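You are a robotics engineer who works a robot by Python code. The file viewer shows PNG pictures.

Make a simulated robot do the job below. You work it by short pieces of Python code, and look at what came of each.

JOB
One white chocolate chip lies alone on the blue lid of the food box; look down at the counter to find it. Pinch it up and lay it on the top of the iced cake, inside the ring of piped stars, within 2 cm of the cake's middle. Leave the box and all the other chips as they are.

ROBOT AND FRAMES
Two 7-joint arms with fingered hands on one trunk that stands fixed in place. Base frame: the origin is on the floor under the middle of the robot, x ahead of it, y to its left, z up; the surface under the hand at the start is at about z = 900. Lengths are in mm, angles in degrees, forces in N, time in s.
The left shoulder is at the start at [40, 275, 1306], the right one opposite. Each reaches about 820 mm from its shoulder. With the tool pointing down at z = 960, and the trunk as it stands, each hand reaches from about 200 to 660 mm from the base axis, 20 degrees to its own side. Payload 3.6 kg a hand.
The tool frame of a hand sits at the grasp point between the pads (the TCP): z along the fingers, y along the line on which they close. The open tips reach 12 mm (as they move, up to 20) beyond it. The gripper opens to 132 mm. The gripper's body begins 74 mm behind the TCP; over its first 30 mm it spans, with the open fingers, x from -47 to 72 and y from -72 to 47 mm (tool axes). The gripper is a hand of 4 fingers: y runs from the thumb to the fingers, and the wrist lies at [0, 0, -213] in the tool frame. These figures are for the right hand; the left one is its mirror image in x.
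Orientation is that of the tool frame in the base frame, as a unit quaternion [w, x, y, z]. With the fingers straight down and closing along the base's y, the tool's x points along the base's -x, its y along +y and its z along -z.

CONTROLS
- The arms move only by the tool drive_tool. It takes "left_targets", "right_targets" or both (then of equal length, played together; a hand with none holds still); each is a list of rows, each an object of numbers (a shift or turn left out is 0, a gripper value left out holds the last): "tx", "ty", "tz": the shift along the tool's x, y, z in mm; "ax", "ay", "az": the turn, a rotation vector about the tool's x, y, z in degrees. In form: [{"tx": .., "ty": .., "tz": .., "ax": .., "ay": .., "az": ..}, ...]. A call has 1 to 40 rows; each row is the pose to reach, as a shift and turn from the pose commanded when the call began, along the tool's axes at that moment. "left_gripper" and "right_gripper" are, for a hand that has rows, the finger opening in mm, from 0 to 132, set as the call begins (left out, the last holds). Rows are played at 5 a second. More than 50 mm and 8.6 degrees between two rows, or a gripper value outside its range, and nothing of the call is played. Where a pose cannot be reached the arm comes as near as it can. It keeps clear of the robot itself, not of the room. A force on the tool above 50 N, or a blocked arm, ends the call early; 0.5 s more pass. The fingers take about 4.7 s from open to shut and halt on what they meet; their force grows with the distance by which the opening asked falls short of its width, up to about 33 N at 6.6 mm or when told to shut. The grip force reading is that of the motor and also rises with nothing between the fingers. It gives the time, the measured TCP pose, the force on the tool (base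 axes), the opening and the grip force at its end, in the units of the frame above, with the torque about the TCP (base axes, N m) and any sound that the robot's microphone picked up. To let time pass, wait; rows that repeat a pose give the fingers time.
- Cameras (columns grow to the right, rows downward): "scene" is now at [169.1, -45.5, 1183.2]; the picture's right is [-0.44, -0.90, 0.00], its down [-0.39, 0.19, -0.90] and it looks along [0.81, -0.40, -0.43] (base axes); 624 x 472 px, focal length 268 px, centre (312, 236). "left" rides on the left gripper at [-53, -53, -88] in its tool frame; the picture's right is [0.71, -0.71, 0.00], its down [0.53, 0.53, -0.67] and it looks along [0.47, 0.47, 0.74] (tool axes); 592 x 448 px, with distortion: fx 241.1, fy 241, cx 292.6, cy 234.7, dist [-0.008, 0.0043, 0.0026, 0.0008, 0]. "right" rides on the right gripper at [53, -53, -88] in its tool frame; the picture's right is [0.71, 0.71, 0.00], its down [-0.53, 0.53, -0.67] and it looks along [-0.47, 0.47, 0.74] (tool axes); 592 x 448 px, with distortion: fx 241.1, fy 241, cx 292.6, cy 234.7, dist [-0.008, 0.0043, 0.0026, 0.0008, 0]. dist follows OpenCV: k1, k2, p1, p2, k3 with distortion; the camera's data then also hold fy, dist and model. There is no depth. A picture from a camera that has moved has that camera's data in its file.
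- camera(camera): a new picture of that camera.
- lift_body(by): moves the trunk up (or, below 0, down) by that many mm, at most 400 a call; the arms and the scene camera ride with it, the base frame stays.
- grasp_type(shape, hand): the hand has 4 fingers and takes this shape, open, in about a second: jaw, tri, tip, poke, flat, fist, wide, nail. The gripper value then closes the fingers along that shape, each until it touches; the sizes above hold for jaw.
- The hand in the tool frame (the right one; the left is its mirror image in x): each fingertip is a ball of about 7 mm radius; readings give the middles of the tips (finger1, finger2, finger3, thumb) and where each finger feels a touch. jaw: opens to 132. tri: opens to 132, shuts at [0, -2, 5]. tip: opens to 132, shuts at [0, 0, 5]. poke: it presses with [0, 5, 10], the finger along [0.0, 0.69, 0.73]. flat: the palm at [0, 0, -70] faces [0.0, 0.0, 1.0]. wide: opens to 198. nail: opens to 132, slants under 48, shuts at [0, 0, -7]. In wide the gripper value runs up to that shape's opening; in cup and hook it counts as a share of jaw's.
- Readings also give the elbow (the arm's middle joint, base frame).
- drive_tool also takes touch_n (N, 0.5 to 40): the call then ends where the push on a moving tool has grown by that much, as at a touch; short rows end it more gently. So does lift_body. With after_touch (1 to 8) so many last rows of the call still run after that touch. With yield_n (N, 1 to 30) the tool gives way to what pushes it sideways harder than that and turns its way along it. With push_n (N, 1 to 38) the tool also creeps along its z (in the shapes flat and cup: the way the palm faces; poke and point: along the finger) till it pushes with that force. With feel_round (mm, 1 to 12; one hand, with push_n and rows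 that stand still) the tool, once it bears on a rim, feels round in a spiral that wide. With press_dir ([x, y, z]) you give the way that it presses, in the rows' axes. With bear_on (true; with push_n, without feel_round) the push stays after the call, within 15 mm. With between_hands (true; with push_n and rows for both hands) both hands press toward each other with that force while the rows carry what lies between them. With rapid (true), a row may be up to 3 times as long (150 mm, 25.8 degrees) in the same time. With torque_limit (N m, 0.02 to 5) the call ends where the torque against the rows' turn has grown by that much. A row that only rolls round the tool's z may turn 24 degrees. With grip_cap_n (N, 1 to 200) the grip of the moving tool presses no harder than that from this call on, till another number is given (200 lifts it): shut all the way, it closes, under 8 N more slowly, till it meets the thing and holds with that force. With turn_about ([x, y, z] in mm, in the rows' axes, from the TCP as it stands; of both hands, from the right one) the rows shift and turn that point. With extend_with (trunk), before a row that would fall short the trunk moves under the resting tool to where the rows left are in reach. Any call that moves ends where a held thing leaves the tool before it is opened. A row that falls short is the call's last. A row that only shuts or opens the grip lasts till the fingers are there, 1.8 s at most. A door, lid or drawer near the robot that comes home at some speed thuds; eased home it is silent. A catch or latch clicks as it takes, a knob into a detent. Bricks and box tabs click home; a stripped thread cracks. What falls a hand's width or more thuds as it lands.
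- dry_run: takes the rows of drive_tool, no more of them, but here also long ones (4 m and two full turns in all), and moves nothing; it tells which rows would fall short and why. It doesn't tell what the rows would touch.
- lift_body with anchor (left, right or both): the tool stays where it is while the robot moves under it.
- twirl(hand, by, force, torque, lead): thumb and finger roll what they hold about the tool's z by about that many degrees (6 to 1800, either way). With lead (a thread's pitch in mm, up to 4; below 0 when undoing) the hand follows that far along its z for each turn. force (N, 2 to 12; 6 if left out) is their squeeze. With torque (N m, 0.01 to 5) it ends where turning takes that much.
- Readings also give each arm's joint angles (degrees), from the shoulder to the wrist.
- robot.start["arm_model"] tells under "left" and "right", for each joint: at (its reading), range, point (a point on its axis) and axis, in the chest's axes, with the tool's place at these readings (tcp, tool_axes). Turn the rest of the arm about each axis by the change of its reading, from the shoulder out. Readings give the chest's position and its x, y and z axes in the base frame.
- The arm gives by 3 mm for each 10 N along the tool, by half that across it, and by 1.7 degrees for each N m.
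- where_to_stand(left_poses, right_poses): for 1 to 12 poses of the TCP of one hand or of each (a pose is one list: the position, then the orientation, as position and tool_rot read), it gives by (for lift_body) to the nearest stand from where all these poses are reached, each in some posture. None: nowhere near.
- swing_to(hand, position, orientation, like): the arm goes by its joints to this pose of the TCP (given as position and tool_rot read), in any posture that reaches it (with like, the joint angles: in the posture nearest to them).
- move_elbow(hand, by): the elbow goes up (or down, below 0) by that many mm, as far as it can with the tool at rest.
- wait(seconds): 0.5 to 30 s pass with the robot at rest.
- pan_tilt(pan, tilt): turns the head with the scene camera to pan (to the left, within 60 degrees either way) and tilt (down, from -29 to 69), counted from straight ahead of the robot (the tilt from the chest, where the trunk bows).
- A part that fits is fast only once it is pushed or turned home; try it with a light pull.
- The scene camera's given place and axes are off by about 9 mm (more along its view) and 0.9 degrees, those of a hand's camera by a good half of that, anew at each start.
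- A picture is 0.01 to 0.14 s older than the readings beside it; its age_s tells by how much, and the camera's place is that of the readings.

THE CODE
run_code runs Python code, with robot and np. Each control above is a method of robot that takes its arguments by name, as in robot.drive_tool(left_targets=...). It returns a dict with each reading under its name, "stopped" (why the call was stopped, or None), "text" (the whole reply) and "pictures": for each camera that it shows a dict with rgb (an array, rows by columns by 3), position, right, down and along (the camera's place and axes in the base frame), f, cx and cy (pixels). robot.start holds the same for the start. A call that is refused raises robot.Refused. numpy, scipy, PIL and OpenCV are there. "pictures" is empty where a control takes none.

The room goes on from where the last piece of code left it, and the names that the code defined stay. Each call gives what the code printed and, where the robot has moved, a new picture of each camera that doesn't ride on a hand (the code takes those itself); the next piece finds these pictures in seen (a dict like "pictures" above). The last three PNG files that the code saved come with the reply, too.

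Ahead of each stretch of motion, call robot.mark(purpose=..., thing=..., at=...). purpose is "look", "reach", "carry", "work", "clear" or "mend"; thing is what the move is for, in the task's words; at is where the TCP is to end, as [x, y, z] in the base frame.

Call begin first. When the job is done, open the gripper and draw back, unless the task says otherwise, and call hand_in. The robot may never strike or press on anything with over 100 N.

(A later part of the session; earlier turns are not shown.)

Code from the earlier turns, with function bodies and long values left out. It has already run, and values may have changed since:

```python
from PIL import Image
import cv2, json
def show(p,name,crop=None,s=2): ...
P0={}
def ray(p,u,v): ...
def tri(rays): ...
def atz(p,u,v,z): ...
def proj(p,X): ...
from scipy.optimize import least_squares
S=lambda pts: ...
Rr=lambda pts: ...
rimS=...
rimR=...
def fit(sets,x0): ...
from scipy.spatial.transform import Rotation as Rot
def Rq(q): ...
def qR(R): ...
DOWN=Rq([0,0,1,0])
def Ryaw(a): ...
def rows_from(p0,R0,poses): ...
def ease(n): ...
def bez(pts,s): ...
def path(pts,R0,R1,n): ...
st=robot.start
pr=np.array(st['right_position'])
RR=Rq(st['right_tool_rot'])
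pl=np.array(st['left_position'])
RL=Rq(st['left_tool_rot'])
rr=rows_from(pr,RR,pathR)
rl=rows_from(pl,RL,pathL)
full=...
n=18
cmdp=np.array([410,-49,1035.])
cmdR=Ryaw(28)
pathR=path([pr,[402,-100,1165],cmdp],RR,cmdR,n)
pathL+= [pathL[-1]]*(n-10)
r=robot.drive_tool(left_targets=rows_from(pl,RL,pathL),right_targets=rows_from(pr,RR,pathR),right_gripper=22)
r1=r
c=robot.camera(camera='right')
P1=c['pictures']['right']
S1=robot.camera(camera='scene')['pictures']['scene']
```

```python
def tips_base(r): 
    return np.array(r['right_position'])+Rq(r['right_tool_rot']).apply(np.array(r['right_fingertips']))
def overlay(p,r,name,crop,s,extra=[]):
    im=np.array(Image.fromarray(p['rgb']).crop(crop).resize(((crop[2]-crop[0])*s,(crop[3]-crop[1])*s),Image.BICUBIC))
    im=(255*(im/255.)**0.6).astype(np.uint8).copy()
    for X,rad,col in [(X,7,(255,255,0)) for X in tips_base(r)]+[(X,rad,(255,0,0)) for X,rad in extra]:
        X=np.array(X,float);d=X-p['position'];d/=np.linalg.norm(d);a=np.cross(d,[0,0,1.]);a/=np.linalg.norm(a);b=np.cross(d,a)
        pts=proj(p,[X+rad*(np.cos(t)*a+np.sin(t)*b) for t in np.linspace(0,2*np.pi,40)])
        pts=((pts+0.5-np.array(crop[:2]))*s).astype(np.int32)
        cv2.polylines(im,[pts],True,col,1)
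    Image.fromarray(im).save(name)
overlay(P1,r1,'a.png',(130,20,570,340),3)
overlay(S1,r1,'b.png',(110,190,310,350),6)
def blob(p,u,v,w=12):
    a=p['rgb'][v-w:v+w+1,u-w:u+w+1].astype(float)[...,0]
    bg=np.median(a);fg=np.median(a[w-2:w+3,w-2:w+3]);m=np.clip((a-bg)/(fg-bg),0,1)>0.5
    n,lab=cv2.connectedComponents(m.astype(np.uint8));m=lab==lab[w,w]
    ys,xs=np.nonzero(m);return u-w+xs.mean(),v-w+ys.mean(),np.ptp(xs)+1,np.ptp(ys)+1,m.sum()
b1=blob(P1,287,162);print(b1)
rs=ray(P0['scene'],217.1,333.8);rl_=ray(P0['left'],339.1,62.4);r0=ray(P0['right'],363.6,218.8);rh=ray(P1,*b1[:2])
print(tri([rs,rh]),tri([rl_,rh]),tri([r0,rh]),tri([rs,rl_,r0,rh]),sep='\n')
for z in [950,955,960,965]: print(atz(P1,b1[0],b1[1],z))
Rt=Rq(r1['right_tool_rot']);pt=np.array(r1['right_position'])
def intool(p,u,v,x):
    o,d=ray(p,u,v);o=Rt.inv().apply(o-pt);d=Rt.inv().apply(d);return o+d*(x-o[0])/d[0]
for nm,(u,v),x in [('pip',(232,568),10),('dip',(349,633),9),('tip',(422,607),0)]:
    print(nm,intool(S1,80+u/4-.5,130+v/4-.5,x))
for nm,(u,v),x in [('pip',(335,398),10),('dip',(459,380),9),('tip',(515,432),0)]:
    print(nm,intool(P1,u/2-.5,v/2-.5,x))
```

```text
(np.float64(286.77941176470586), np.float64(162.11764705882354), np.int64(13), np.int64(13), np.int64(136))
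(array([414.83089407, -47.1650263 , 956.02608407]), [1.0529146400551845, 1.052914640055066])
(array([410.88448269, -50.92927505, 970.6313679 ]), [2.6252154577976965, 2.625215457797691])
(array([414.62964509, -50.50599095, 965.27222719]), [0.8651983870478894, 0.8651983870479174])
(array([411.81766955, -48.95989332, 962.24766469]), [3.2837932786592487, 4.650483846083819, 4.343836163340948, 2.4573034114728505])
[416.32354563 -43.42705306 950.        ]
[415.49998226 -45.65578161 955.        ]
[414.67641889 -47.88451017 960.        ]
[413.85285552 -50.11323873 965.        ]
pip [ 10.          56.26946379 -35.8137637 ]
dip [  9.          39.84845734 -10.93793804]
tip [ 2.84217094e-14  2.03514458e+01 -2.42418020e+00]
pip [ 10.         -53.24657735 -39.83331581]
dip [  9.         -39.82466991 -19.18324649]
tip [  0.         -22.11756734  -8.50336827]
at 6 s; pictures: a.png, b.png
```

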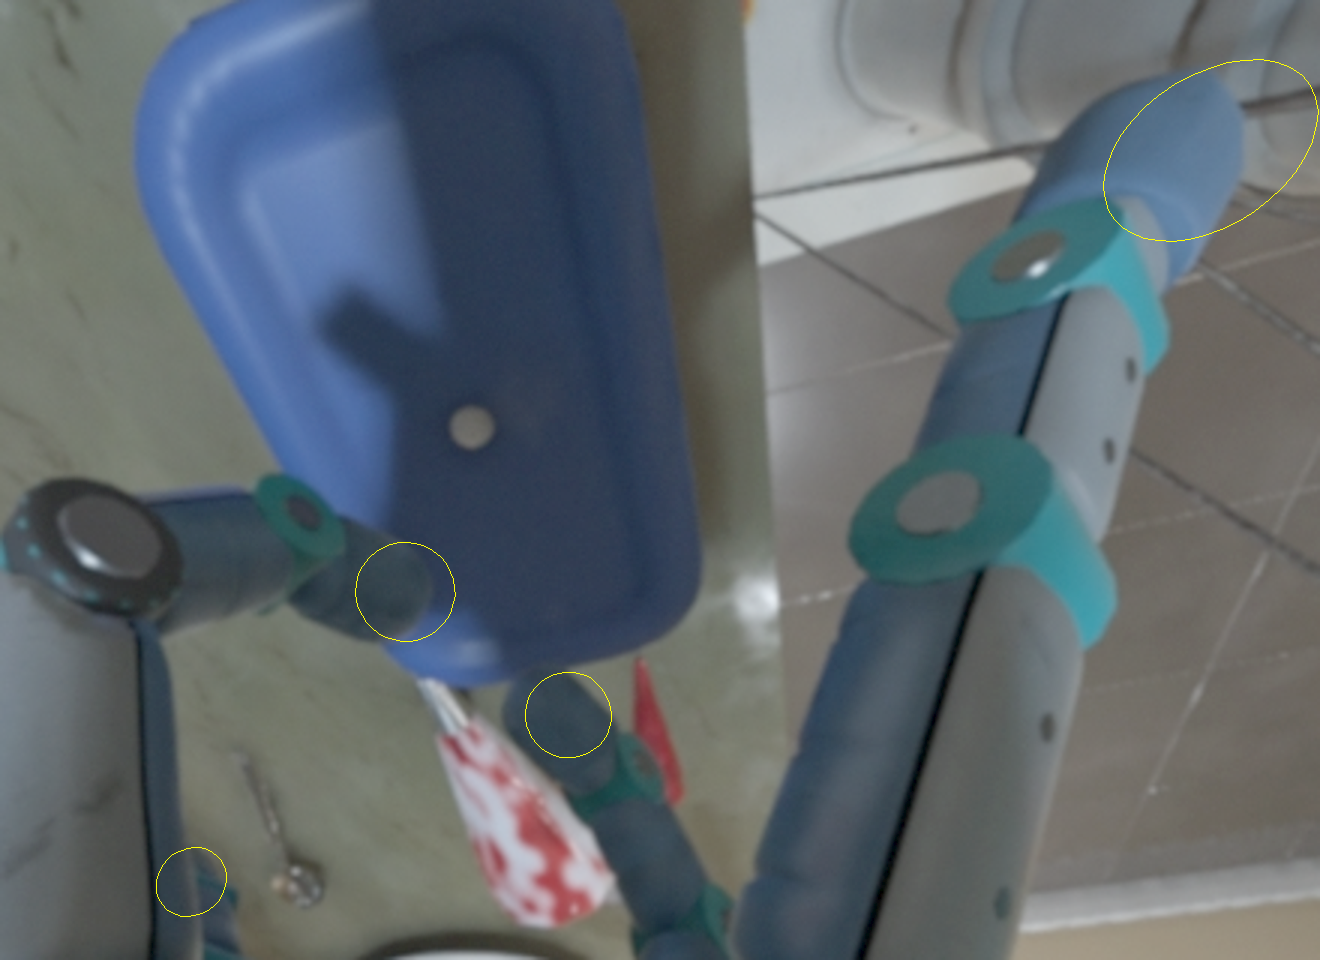

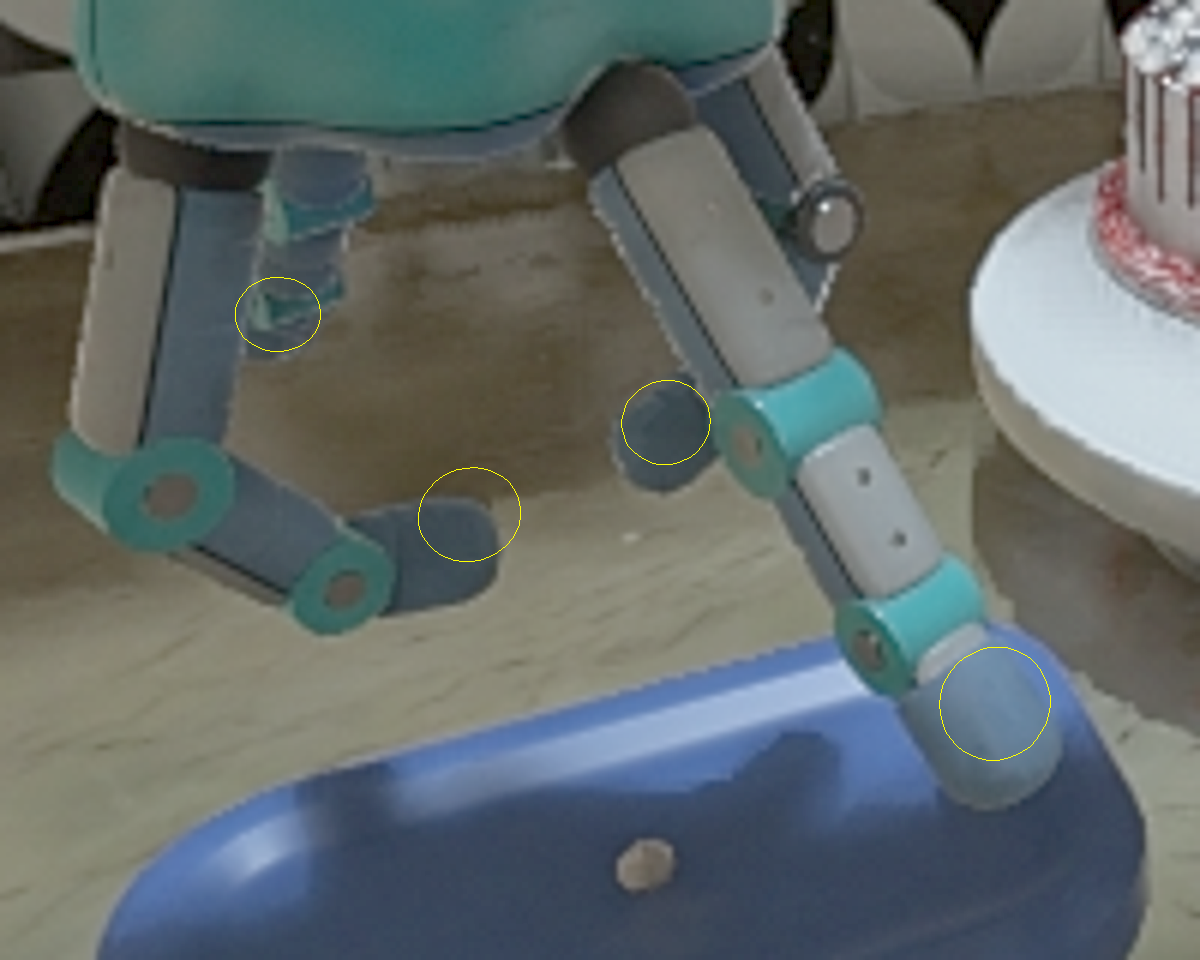

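```python
overlay(P0['right'],st,'a.png',(90,70,490,340),3)
def corr(p,x):
    q=dict(p);M=np.stack([p['right'],p['down'],p['along']],1)
    q['position']=np.array(p['position'])+M@x[:3]
    M2=M@Rot.from_rotvec(x[3:6],degrees=True).as_matrix()
    q['right'],q['down'],q['along']=M2.T
    return q
T1=tips_base(r1)
fa=lambda x,y:(130+x/3-.5,20+y/3-.5); fb=lambda x,y:(110+x/6-.5,190+y/6-.5)
known=[('R',P1,T1[3],fa(383,590),1.5),('R',P1,T1[1],fa(549,715),1.5),('R',P1,T1[0],fa(1140,160),5),
       ('S',S1,T1[1],fb(449,551),1.2),('S',S1,T1[3],fb(657,444),1.2),('S',S1,T1[0],fb(1000,745),1.5),('S',S1,T1[2],fb(272,320),2)]
ties=[[('S',P0['scene'],(217.1,333.8),.5),('L',P0['left'],(339.1,62.4),.7),('R',P0['right'],(363.6,218.8),.7),('R',P1,b1[:2],1.)],
      [('S',P0['scene'],(430+570/12-.5,265+275/12-.5),1),('R',P0['right'],(191.7,22.3),1)],
      [('S',P0['scene'],(430+400/12-.5,265+163/12-.5),1),('R',P0['right'],(182,40),1)],
      [('S',P0['scene'],S([(500,206)])[0],1),('R',P0['right'],Rr([(349,765)])[0],1)],
      [('S',S1,fb(834,218),.7),('R',P1,fa(110,535),1.5)]]
def bundle(known,ties):
    X0=[tri([ray(p,*uv) for _,p,uv,_ in t])[0] for t in ties]
    idx={'S':0,'R':6,'L':12}
    sig=np.array([4,4,7,.55,.55,.55]+[2.5,2.5,4,.3,.3,.3]*2)
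    def res(x):
        o=list(x[:18]/sig)
        for c,p,X,uv,s in known: o+=list((proj(corr(p,x[idx[c]:idx[c]+6]),X)[0]-uv)/s)
        for i,t in enumerate(ties):
            for c,p,uv,s in t: o+=list((proj(corr(p,x[idx[c]:idx[c]+6]),x[18+3*i:21+3*i])[0]-uv)/s)
        return np.array(o)
    return least_squares(res,np.r_[np.zeros(18),np.ravel(X0)])
B=bundle(known,ties);np.set_printoptions(precision=2,suppress=True)
print(B.x.reshape(-1,3));print(B.fun)
print(np.sqrt(np.diag(np.linalg.inv(B.jac.T@B.jac))).reshape(-1,3)[6:])
print(fit([(corr(P0['scene'],B.x[:6]),rimS),(corr(P0['right'],B.x[6:12]),rimR)],[590,-300,1030,70]))
Pc=corr(P1,B.x[6:12])
for u,v in [(352,130),(385,58),(500,3),(680,90),(727,410),(690,472),(560,497),(440,345)]: print(atz(Pc,u/2,v/2,962))
```

```text
[[  -0.24   -1.68   12.08]
 [   0.22   -0.53   -0.05]
 [   3.      0.63   -1.59]
 [   0.2     0.16    0.09]
 [  -0.39   -0.83   -1.34]
 [   0.08   -0.02   -0.03]
 [ 409.98  -50.53  967.71]
 [ 399.58 -468.52  900.02]
 [ 426.97 -468.09  902.32]
 [ 583.66 -305.96 1037.14]
 [ 425.52  -98.16 1074.59]]
[-0.06 -0.42  1.73  0.39 -0.96 -0.09  1.2   0.25 -0.4   0.68  0.53  0.31
 -0.16 -0.33 -0.33  0.27 -0.07 -0.1   0.26  0.28 -0.42 -0.56  0.54  0.32
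  0.22 -1.11  0.2   0.11 -0.2   0.48 -0.9   0.84  0.2   0.04 -0.05 -0.11
  0.18 -0.28 -0.02  0.37 -0.38 -0.19  0.15 -0.32 -0.2  -0.11  0.07 -0.17
  0.33  0.29 -0.    0.4  -0.02 -0.02  0.   -0.02]
[[0.96 0.74 1.53]
 [2.61 2.49 4.72]
 [2.82 2.54 4.82]
 [3.5  1.84 3.14]
 [1.39 0.66 1.29]]
(array([ 585.28, -295.95, 1035.37,   73.43]), array([ 2.6,  0.8,  0. , -0.3,  0.2, -0.5, -0.3,  0.5,  0.3,  1.2,  1.6,
        2.6,  1.9,  1. , -2. , -2. , -1.8,  0.2, -0.1, -1.3, -1.1, -0. ,
       -0.3, -0.4, -1. , -0.7, -0.3,  0.7,  0.9, -0.5, -1.4, -0.7,  0.2]))
[ 452.45 -122.65  962.  ]
[ 434.85 -133.47  962.  ]
[ 401.93 -134.09  962.  ]
[ 362.32 -103.93  962.  ]
[361.66   6.64 962.  ]
[381.87  36.89 962.  ]
[444.78  34.43 962.  ]
[461.09 -55.39 962.  ]
at 6 s; pictures: a.png
```

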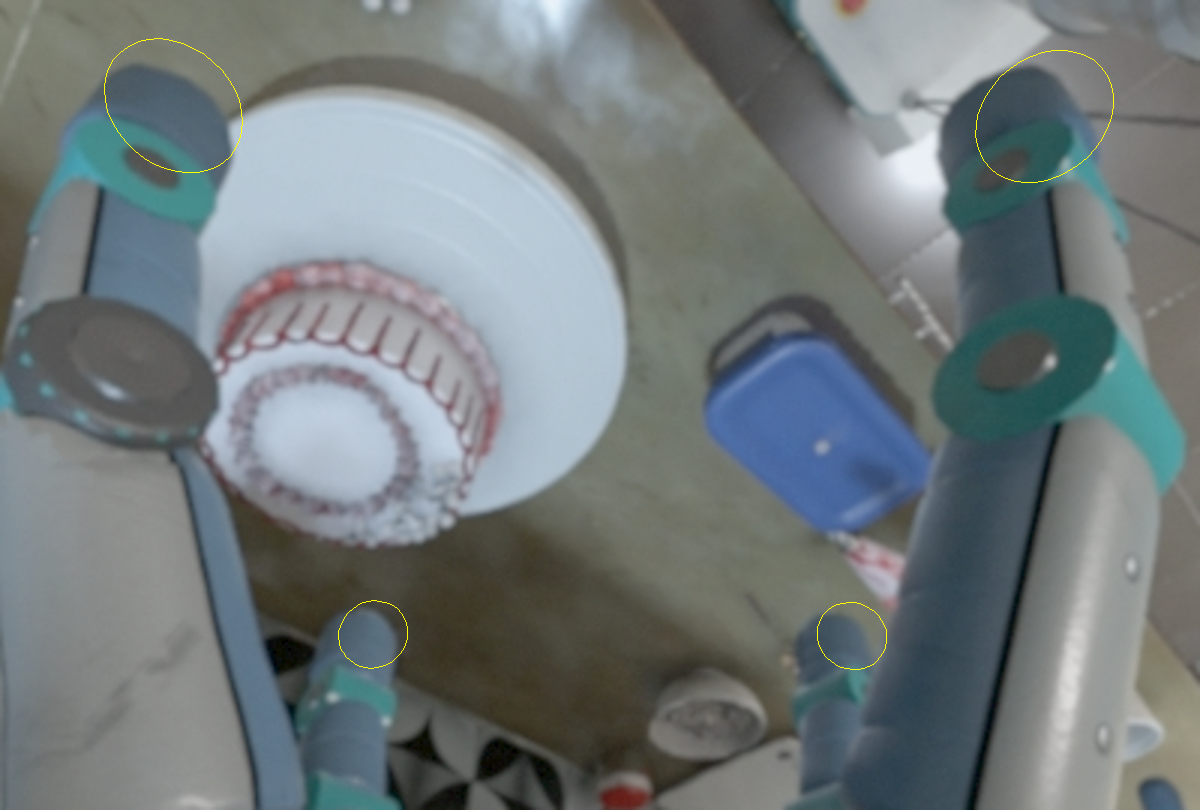

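```python
def go(pts,R1,n,**kw):
    global cmdp,cmdR
    ps=path([cmdp]+list(pts),cmdR,R1,n)
    r=robot.drive_tool(right_targets=rows_from(cmdp,cmdR,ps),**kw)
    cmdp=np.array(pts[-1],float);cmdR=R1
    rep(r);return r
def rep(r):
    print('stopped:',r['stopped'])
    print('\n'.join(l for l in r['text'].split('\n') if not l.startswith(('left','chest','head','trunk','right joints'))))
def pics(r,extra=[],cs=(150,250,290,370),cr=(210,160,370,290)):
    P=robot.camera(camera='right')['pictures']['right'];Sx=robot.camera(camera='scene')['pictures']['scene']
    overlay(corr(P,B.x[6:12]),r,'a.png',cr,7,extra);overlay(corr(Sx,B.x[:6]),r,'b.png',cs,8,extra)
    return P,Sx
r2=go([[410.5,-50.5,982]],cmdR,5)
P2,S2=pics(r2,[(B.x[18:21],5)])
```

```text
stopped: None
time: 7.0
right_position: [410.2, -48.6, 984.9]
right_tool_rot: [0.002, -0.24, 0.971, 0.001]
right_force: [-0.1, 0.3, -1.2]
right_ft_torque: [-0.01, 0.0, -0.03]
right_opening: 21.8
right_gripper_force: 0.0
right_shape: nail
right_fingertips: [[92.7, 0.4, -6.7], [0.2, 16.7, -7.0], [-91.8, 0.2, -6.0], [0.3, -18.4, -6.3]]
right_joint angles: [74.7, 27.9, -76.6, 96.1, 77.9, -84.5, -35.4]
right_elbow: [342.0, -328.2, 1231.7]
at 7 s; pictures: scene, a.png, b.png
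```

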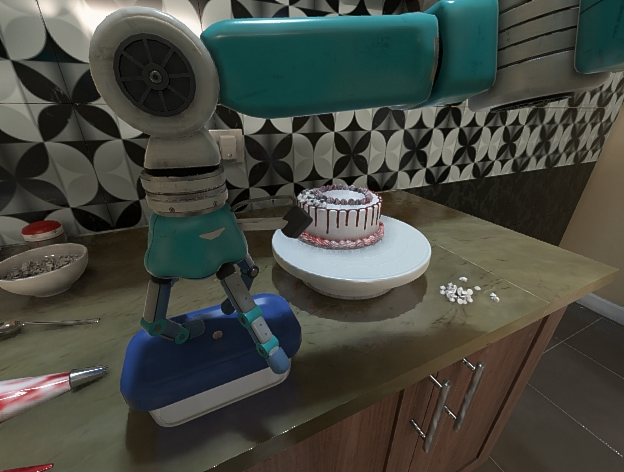

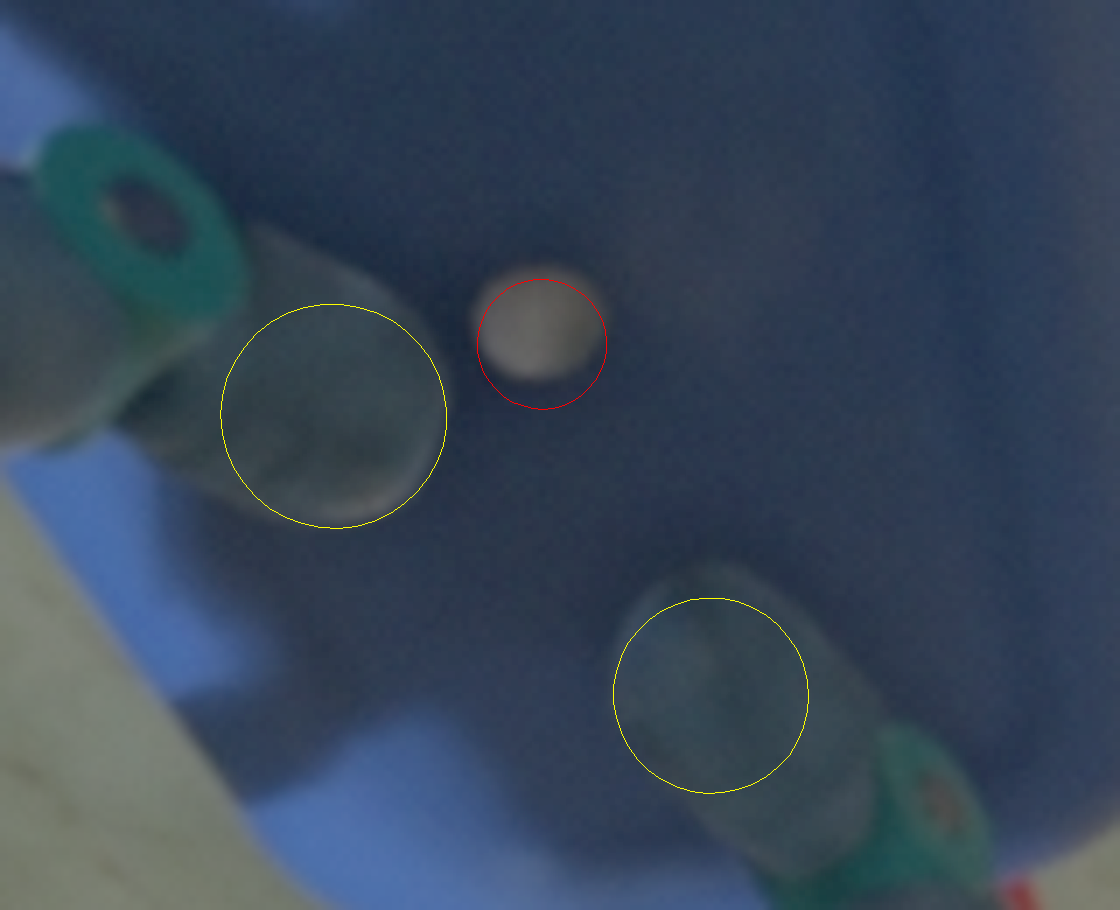

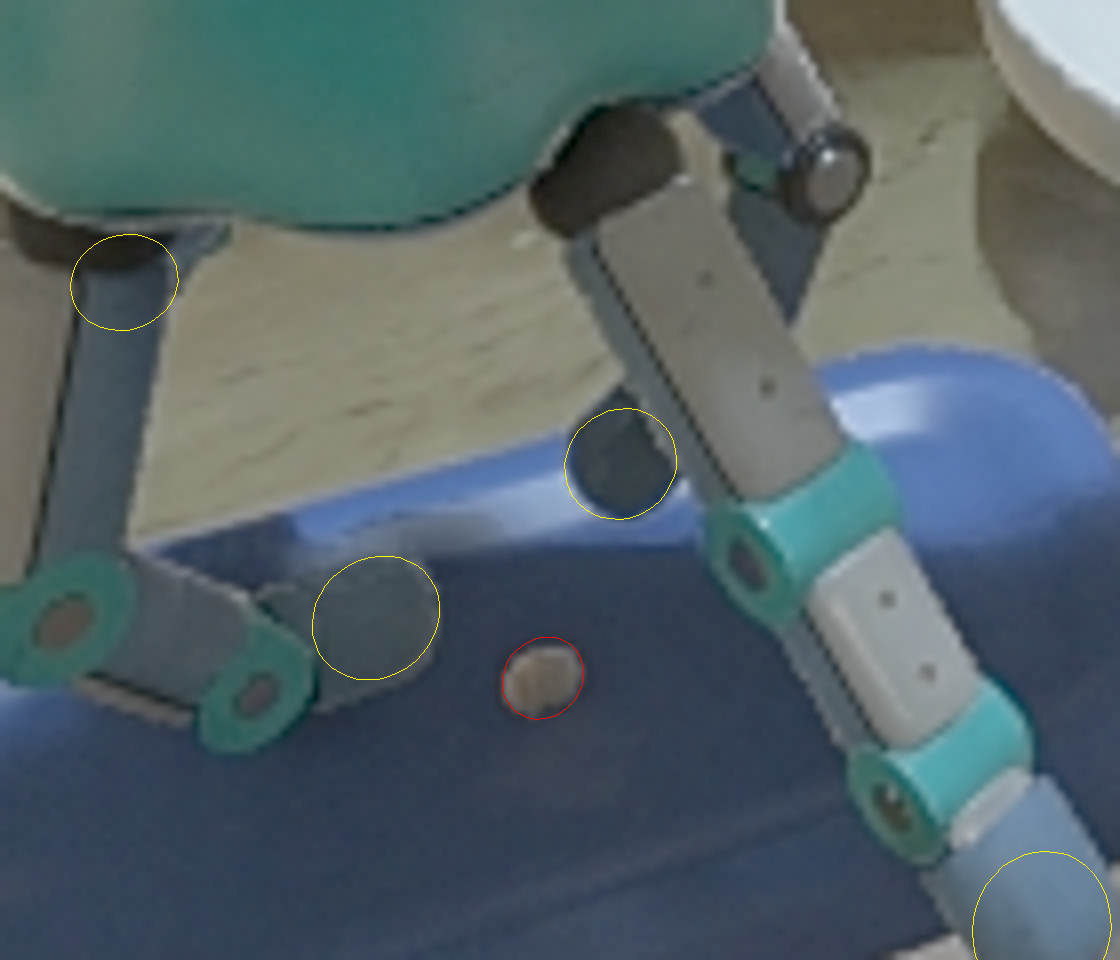

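```python
ga=lambda x,y:(210+x/7-.5,160+y/7-.5); gb=lambda x,y:(150+x/8-.5,250+y/8-.5)
T2=tips_base(r2);T0=tips_base(st)
f0=lambda x,y:(90+x/3-.5,70+y/3-.5)
known2=[('R',P2,T2[3],ga(330,402),1.5),('R',P2,T2[1],ga(718,678),1.5),known[2]]+known[3:]+[('S',S2,T2[1],gb(372,627),1.2),('S',S2,T2[3],gb(621,460),1.2),
  ('R',P0['right'],T0[3],f0(160,125),4),('R',P0['right'],T0[0],f0(1012,130),4),('R',P0['right'],T0[2],f0(360,642),2),('R',P0['right'],T0[1],f0(834,646),2)]
ties2=[ties[0]+[('R',P2,ga(541,320),.7)]]+ties[1:]+[[('S',S2,gb(830,173),.7),('R',P2,fa(110,535),1.5)],[('S',S2,gb(259,692),.7),('R',P2,ga(940,803),1)]]
B=bundle(known2,ties2)
print(B.x.reshape(-1,3));print(B.fun)
chip=B.x[18:21].copy()
mid=(T2[1]+T2[3])/2;print('mid',mid,'chip',chip,'chip in tool',Rq(r2['right_tool_rot']).inv().apply(chip-np.array(r2['right_position'])))
print([Rq(r2['right_tool_rot']).inv().apply(X-np.array(r2['right_position'])) for X in B.x.reshape(-1,3)[-2:]])
print(tri([ray(corr(P1,B.x[6:12]),*b1[:2]),ray(corr(P2,B.x[6:12]),*ga(541,320))]))
print(fit([(corr(P0['scene'],B.x[:6]),rimS),(corr(P0['right'],B.x[6:12]),rimR)],[590,-300,1030,70]))
```

```text
[[  -0.44   -2.32   10.92]
 [   0.16   -0.39   -0.35]
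 [   2.9     1.49   -2.05]
 [   0.44    0.08    0.1 ]
 [  -0.43   -1.11   -1.85]
 [   0.11   -0.02   -0.04]
 [ 410.26  -51.08  966.23]
 [ 398.48 -469.87  901.99]
 [ 425.87 -469.47  904.18]
 [ 583.48 -307.04 1037.45]
 [ 426.01  -98.05 1074.86]
 [ 427.47  -98.9  1020.89]
 [ 388.63  -22.15  996.77]]
[-0.11 -0.58  1.56  0.3  -0.7  -0.63  1.16  0.6  -0.51  1.46  0.27  0.34
 -0.17 -0.45 -0.46  0.37 -0.07 -0.12  0.95  0.8  -0.38  1.09  0.32  0.17
  0.1  -1.4   0.   -0.03 -0.58  0.47 -0.95  0.58  0.09 -1.44 -0.42  0.1
  0.21 -1.01 -0.65 -0.67  0.36 -1.74  0.06 -2.29  0.39  0.49 -0.05 -0.14
  0.03 -0.22 -0.11 -1.09 -0.11  1.06 -0.46 -0.23  0.18 -0.38 -0.24 -0.13
  0.08 -0.21  0.49  0.44 -0.    0.6  -0.62 -0.45  0.07 -0.43  0.53  0.51
 -0.13  0.37  0.42  0.45 -0.18  0.47]
mid [410.35 -49.49 991.55] chip [410.26 -51.08 966.23] chip in tool [ 1.19 -2.24 18.66]
[array([  7.99, -52.51, -36.07]), array([  6.71,  33.46, -11.86])]
(array([411.39, -47.74, 960.42]), [0.02363921551150396, 0.023639215511551067])
(array([ 584.73, -296.9 , 1035.93,   73.37]), array([ 3.5,  1.7,  0.8,  0.3,  0.5, -0.6, -0.7, -0.1, -0.5,  0.4,  1. ,
        2.4,  2.3,  1.8, -1.7, -1.7, -1.5,  0.5,  0.1, -1.1, -0.9,  0. ,
       -0.3, -0.5, -1.2, -0.9, -0.7,  0.9,  0.9, -0.7, -1.8, -1.4, -0.6]))
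at 7 s; pictures: none, as the robot has not moved
```

```python
r3=go([[410.5,-51.6,966.0]],cmdR,4)
P3,S3=pics(r3,[(chip,5)])
```

```text
stopped: None
time: 8.3
right_position: [411.3, -50.4, 969.7]
right_tool_rot: [0.002, -0.24, 0.971, 0.001]
right_force: [0.2, -0.2, -0.2]
right_ft_torque: [0.01, 0.0, -0.01]
right_opening: 21.8
right_gripper_force: 0.2
right_shape: nail
right_fingertips: [[92.7, 0.4, -6.7], [0.2, 16.7, -7.0], [-91.8, 0.2, -6.0], [0.3, -18.4, -6.3]]
right_joint angles: [73.3, 27.4, -77.5, 95.1, 76.4, -83.2, -36.0]
right_elbow: [340.1, -325.5, 1222.4]
at 8 s; pictures: scene, a.png, b.png
```

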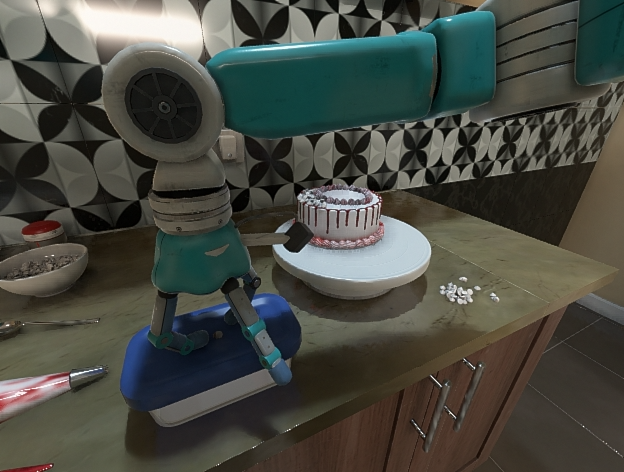

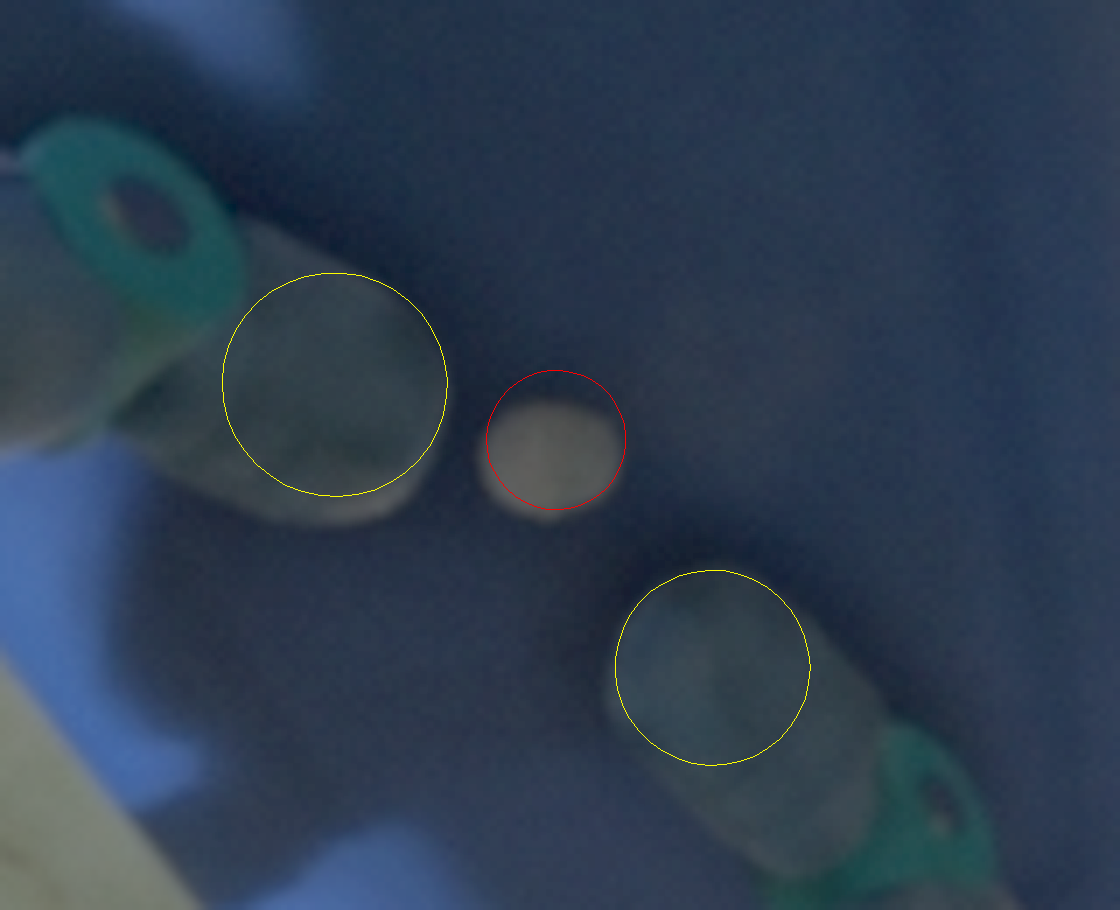

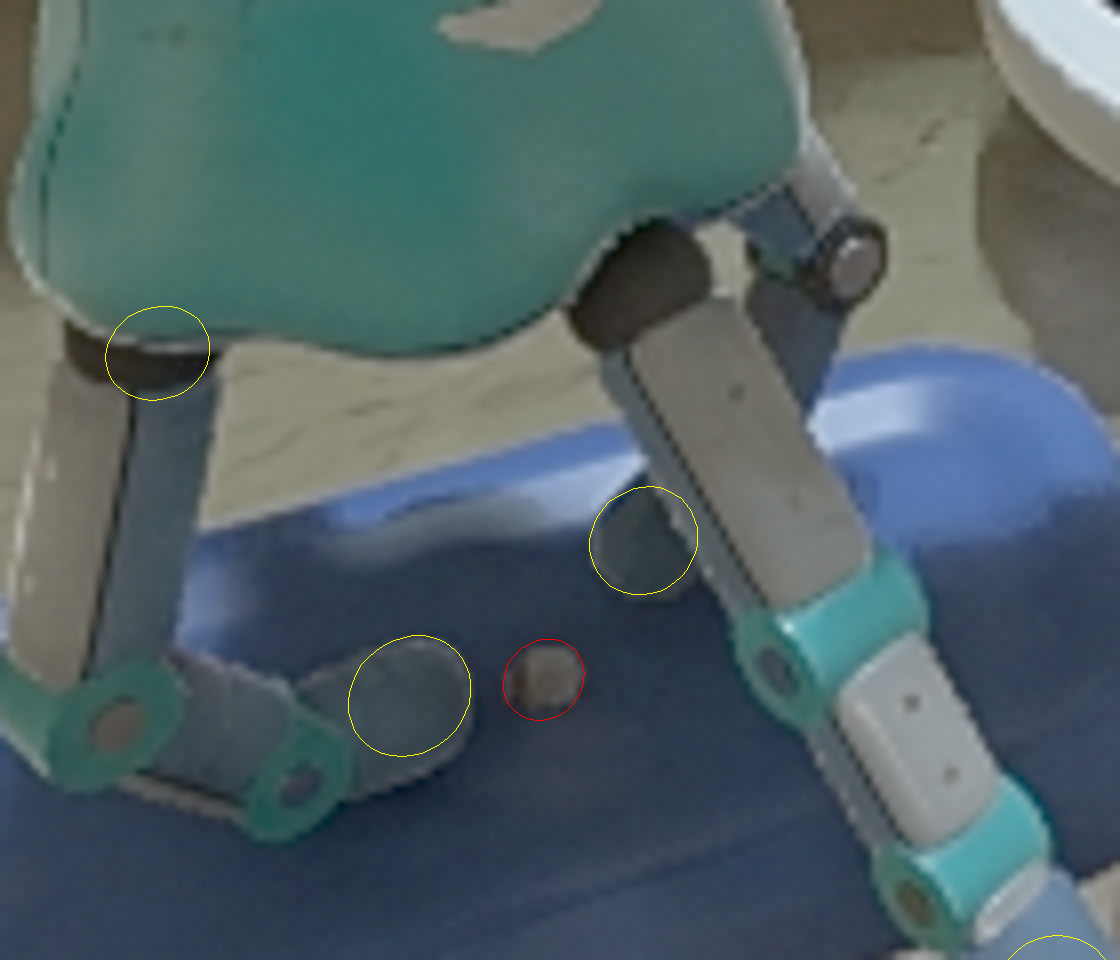

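```python
Pc=corr(P3,B.x[6:12]);Sc=corr(S3,B.x[:6])
th=tri([ray(Pc,*ga(330,402)),ray(Sc,*gb(645,543))]);f2=tri([ray(Pc,*ga(716,678)),ray(Sc,*gb(408,705))]);ch=tri([ray(Pc,*ga(550,460)),ray(Sc,*gb(543,681))])
print(th,f2,ch,sep='\n');d=ch[0]-(th[0]+f2[0])/2;print(d,cmdR.inv().apply(d))
```

```text
(array([419.85, -66.49, 976.08]), [0.7167717004089741, 0.7167717004089917])
(array([402.97, -34.99, 976.42]), [0.6263132186838353, 0.6263132186839909])
(array([410.64, -50.5 , 966.53]), [0.7736960767632942, 0.7736960767634163])
[-0.77  0.24 -9.72] [0.56 0.57 9.72]
at 8 s; pictures: none, as the robot has not moved
```

```python
r4=robot.drive_tool(right_targets=[dict(tx=0.5,ty=0.3)]*6,push_n=3);rep(r4)
if r4['right_force'][2]>1.2 and r4['right_position'][2]<967.5:
    r5=robot.drive_tool(right_targets=[dict(tz=0)]*8,right_gripper=0,grip_cap_n=5,push_n=3);rep(r5)
    P5,S5=pics(r5)
else:
    P4,S4=pics(r4)
```

```text
stopped: None
time: 10.0
right_position: [409.0, -50.3, 962.7]
right_tool_rot: [0.003, -0.24, 0.971, 0.001]
right_force: [-0.1, -0.9, 4.8]
right_mean force: [0.11, -0.01, 1.26]
right_ft_torque: [-0.05, -0.02, 0.01]
right_opening: 23.1
right_gripper_force: 0.1
right_shape: nail
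right_fingertips: [[92.7, 0.4, -6.7], [0.2, 16.7, -7.0], [-91.8, 0.2, -6.0], [0.0, -17.6, -7.0]]
right_touch: [-, [0.0, 16.8, -2.0], -, [0.1, -17.2, -1.0]]
right_joint angles: [72.7, 27.2, -77.9, 95.0, 75.7, -82.7, -35.9]
right_elbow: [338.6, -329.6, 1221.6]
stopped: None
time: 12.7
right_position: [409.5, -51.3, 963.2]
right_tool_rot: [0.0, -0.244, 0.97, 0.001]
right_force: [-0.6, -0.4, 3.2]
right_mean force: [-0.36, 0.1, 3.01]
right_ft_torque: [0.01, 0.01, -0.01]
right_opening: 3.4
right_gripper_force: 5.5
right_shape: nail
right_fingertips: [[84.2, 0.0, 0.2], [0.1, 8.9, -7.1], [-78.7, 0.5, 2.3], [-0.4, -8.0, -7.2]]
right_touch: [-, [1.1, 4.8, -0.8], -, [-0.8, -4.9, -1.0]]
right_joint angles: [72.8, 27.2, -77.9, 94.9, 75.8, -82.9, -36.4]
right_elbow: [338.6, -329.6, 1221.6]
at 13 s; pictures: scene, a.png, b.png
```

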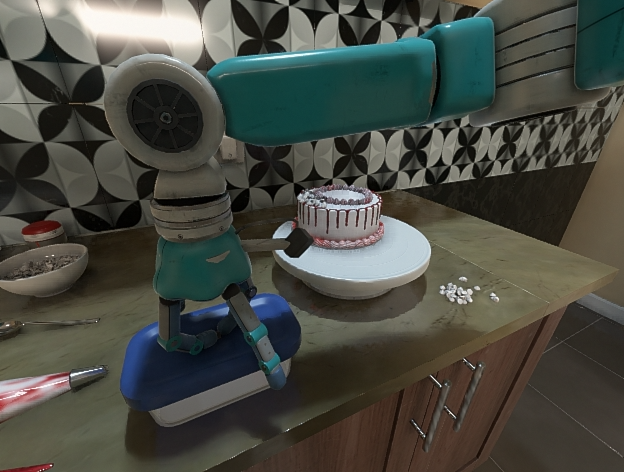

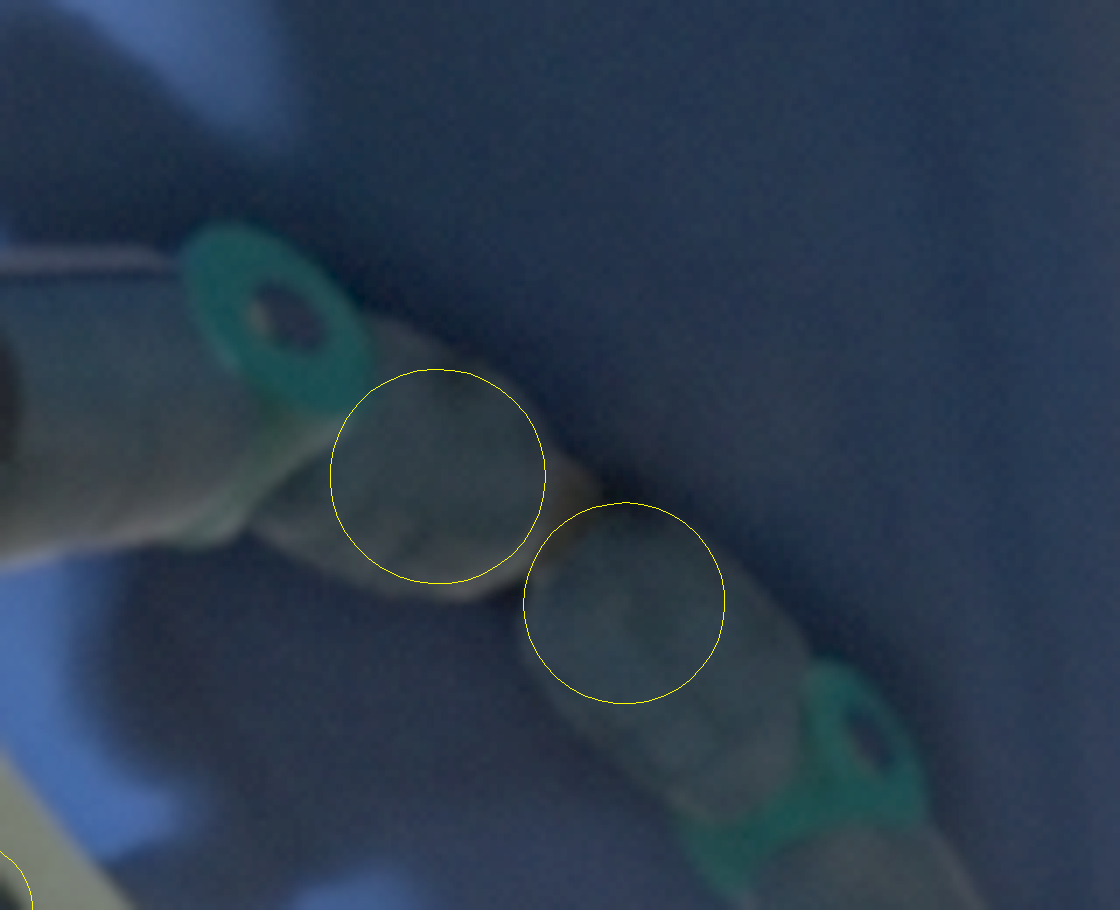

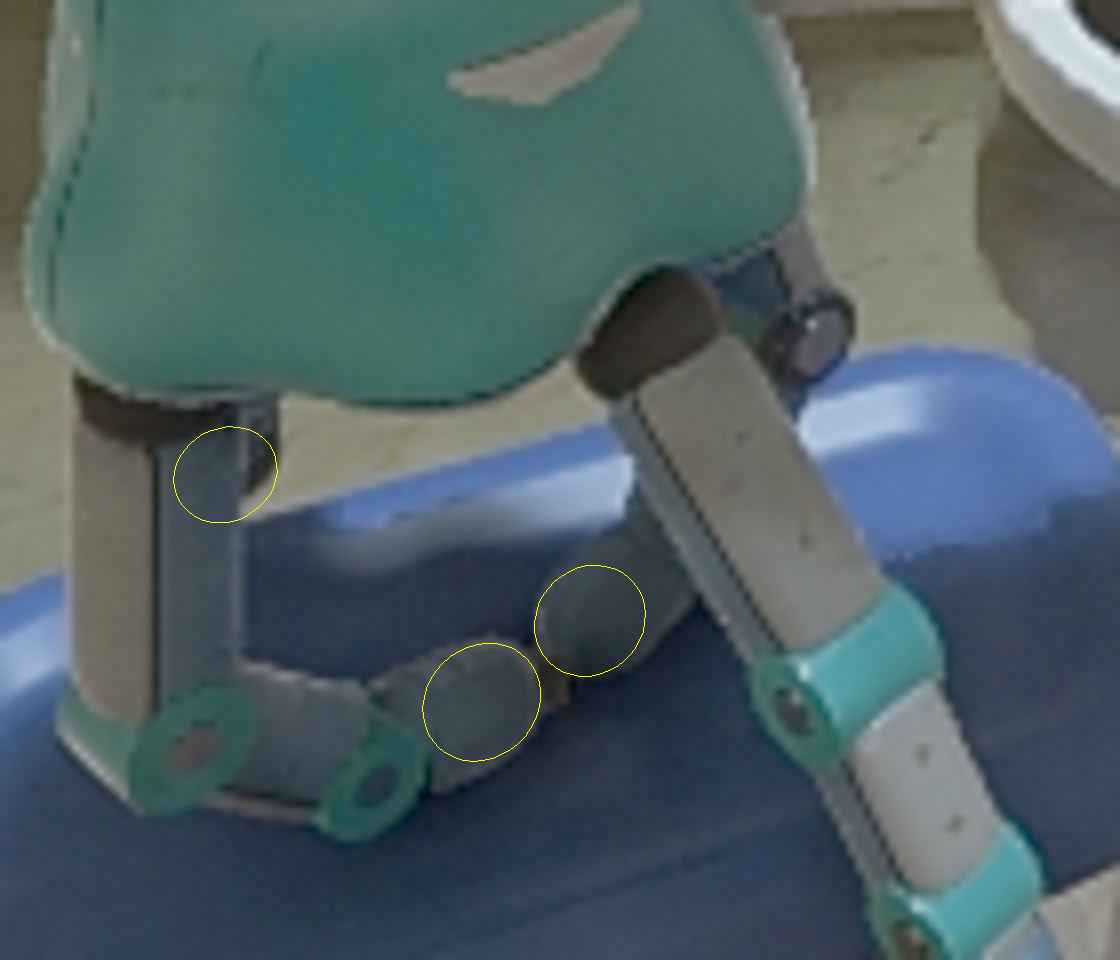

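```python
robot.mark(purpose="carry",thing="the white chocolate chip, to the top of the iced cake",at=[585,-299,1037])
r6=robot.drive_tool(right_targets=[dict(tz=-z) for z in [5,13,21,29,37,45]]);rep(r6)
P6,S6=pics(r6,cs=(130,230,270,350))
```

```text
stopped: None
time: 14.3
right_position: [410.4, -48.4, 1006.2]
right_tool_rot: [0.0, -0.244, 0.97, 0.001]
right_force: [1.0, -0.6, 0.1]
right_ft_torque: [-0.02, 0.0, -0.01]
right_opening: 3.1
right_gripper_force: 5.1
right_shape: nail
right_fingertips: [[80.5, 0.3, 2.1], [0.1, 8.9, -7.1], [-78.7, 0.5, 2.3], [-0.4, -8.0, -7.2]]
right_touch: [-, [0.4, 4.3, -1.5], -, [-1.5, -5.0, -2.3]]
right_joint angles: [76.4, 28.7, -74.6, 97.3, 80.0, -86.7, -35.5]
right_elbow: [345.6, -329.3, 1244.2]
at 14 s; pictures: scene, a.png, b.png
```

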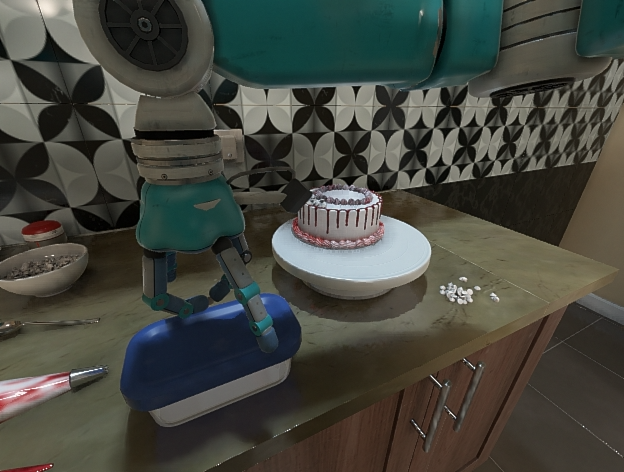

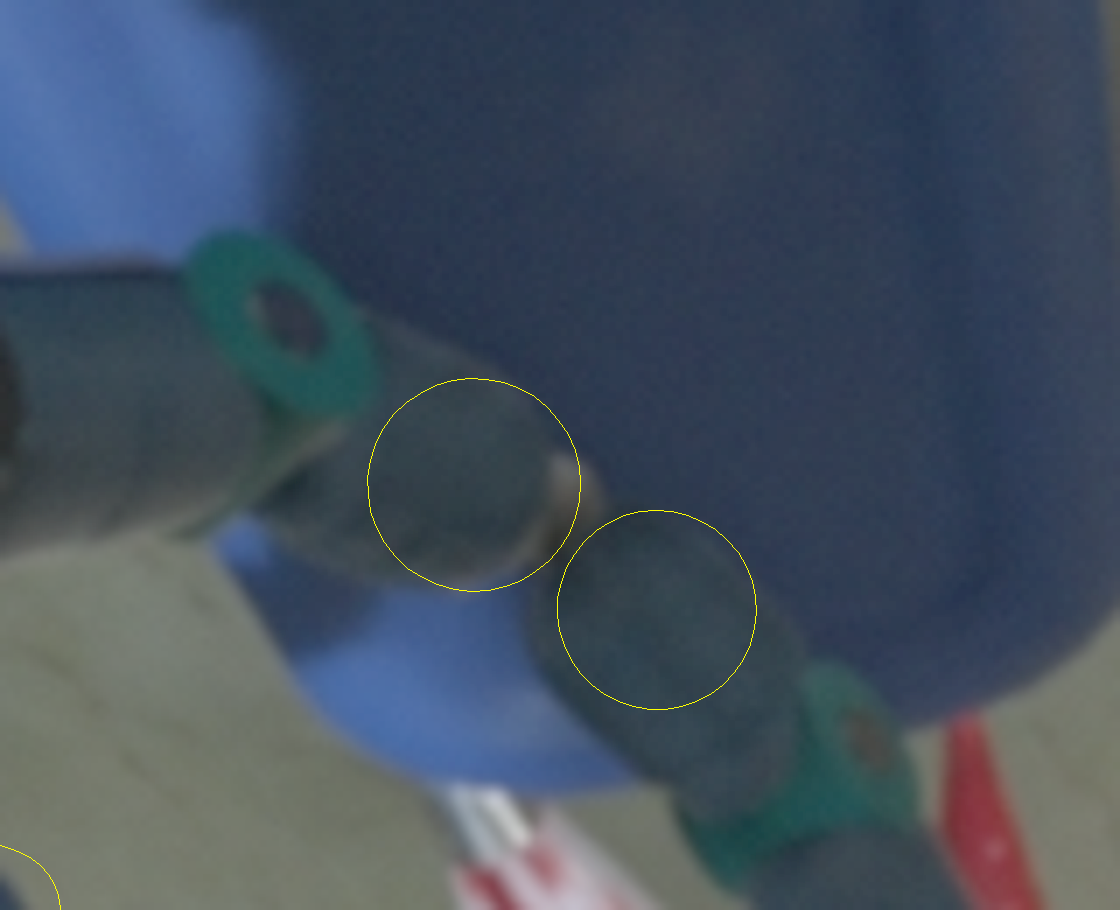

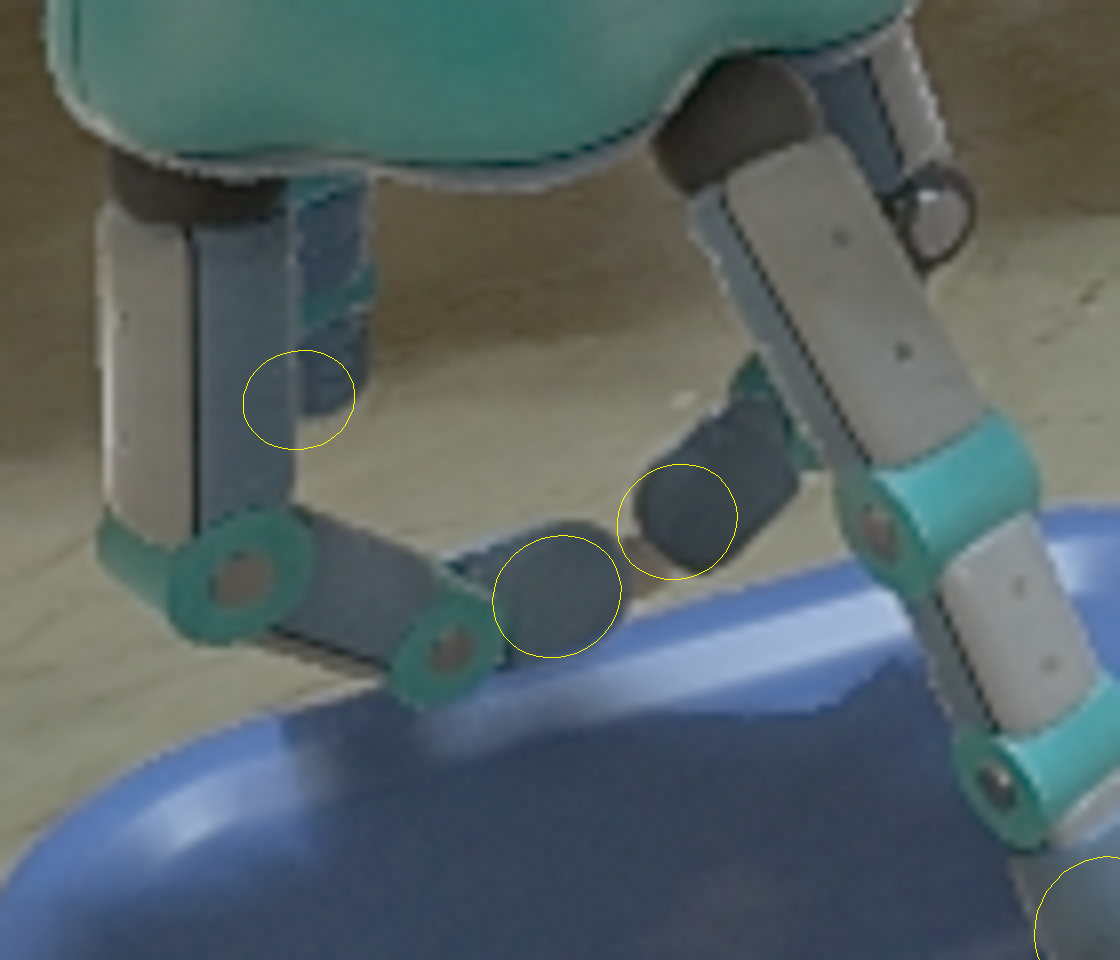

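```python
def ortho(p,z,c,half,s,name,marks=[]):
    n=int(2*half*s);g=(np.arange(n)+.5)/s-half
    YY,XX=np.meshgrid(c[1]-g,c[0]-g)
    uv=proj(p,np.stack([XX.ravel(),YY.ravel(),np.full(n*n,z)],1)).astype(np.float32)
    im=cv2.remap(p['rgb'],uv[:,0].reshape(n,n),uv[:,1].reshape(n,n),cv2.INTER_CUBIC)
    im=(255*(im/255.)**0.75).astype(np.uint8).copy()
    for (x,y),rad,col in marks:
        cv2.circle(im,(int((c[1]-y+half)*s),int((c[0]-x+half)*s)),int(rad*s),col,1)
    Image.fromarray(im).save(name)
cc=np.array([585,-297.])
ortho(corr(P0['right'],B.x[6:12]),1036,cc,100,4,'a.png',[(cc,73.4,(0,255,0)),(cc,20,(0,255,0)),(cc,1,(0,255,0))])
ims=[robot.camera(camera='right')['pictures']['right']]
show(ims[0],'c.png')
show(P0['scene'],'b.png',(285,175,395,255),11)
```

```text
at 14 s; pictures: a.png, c.png, b.png
```

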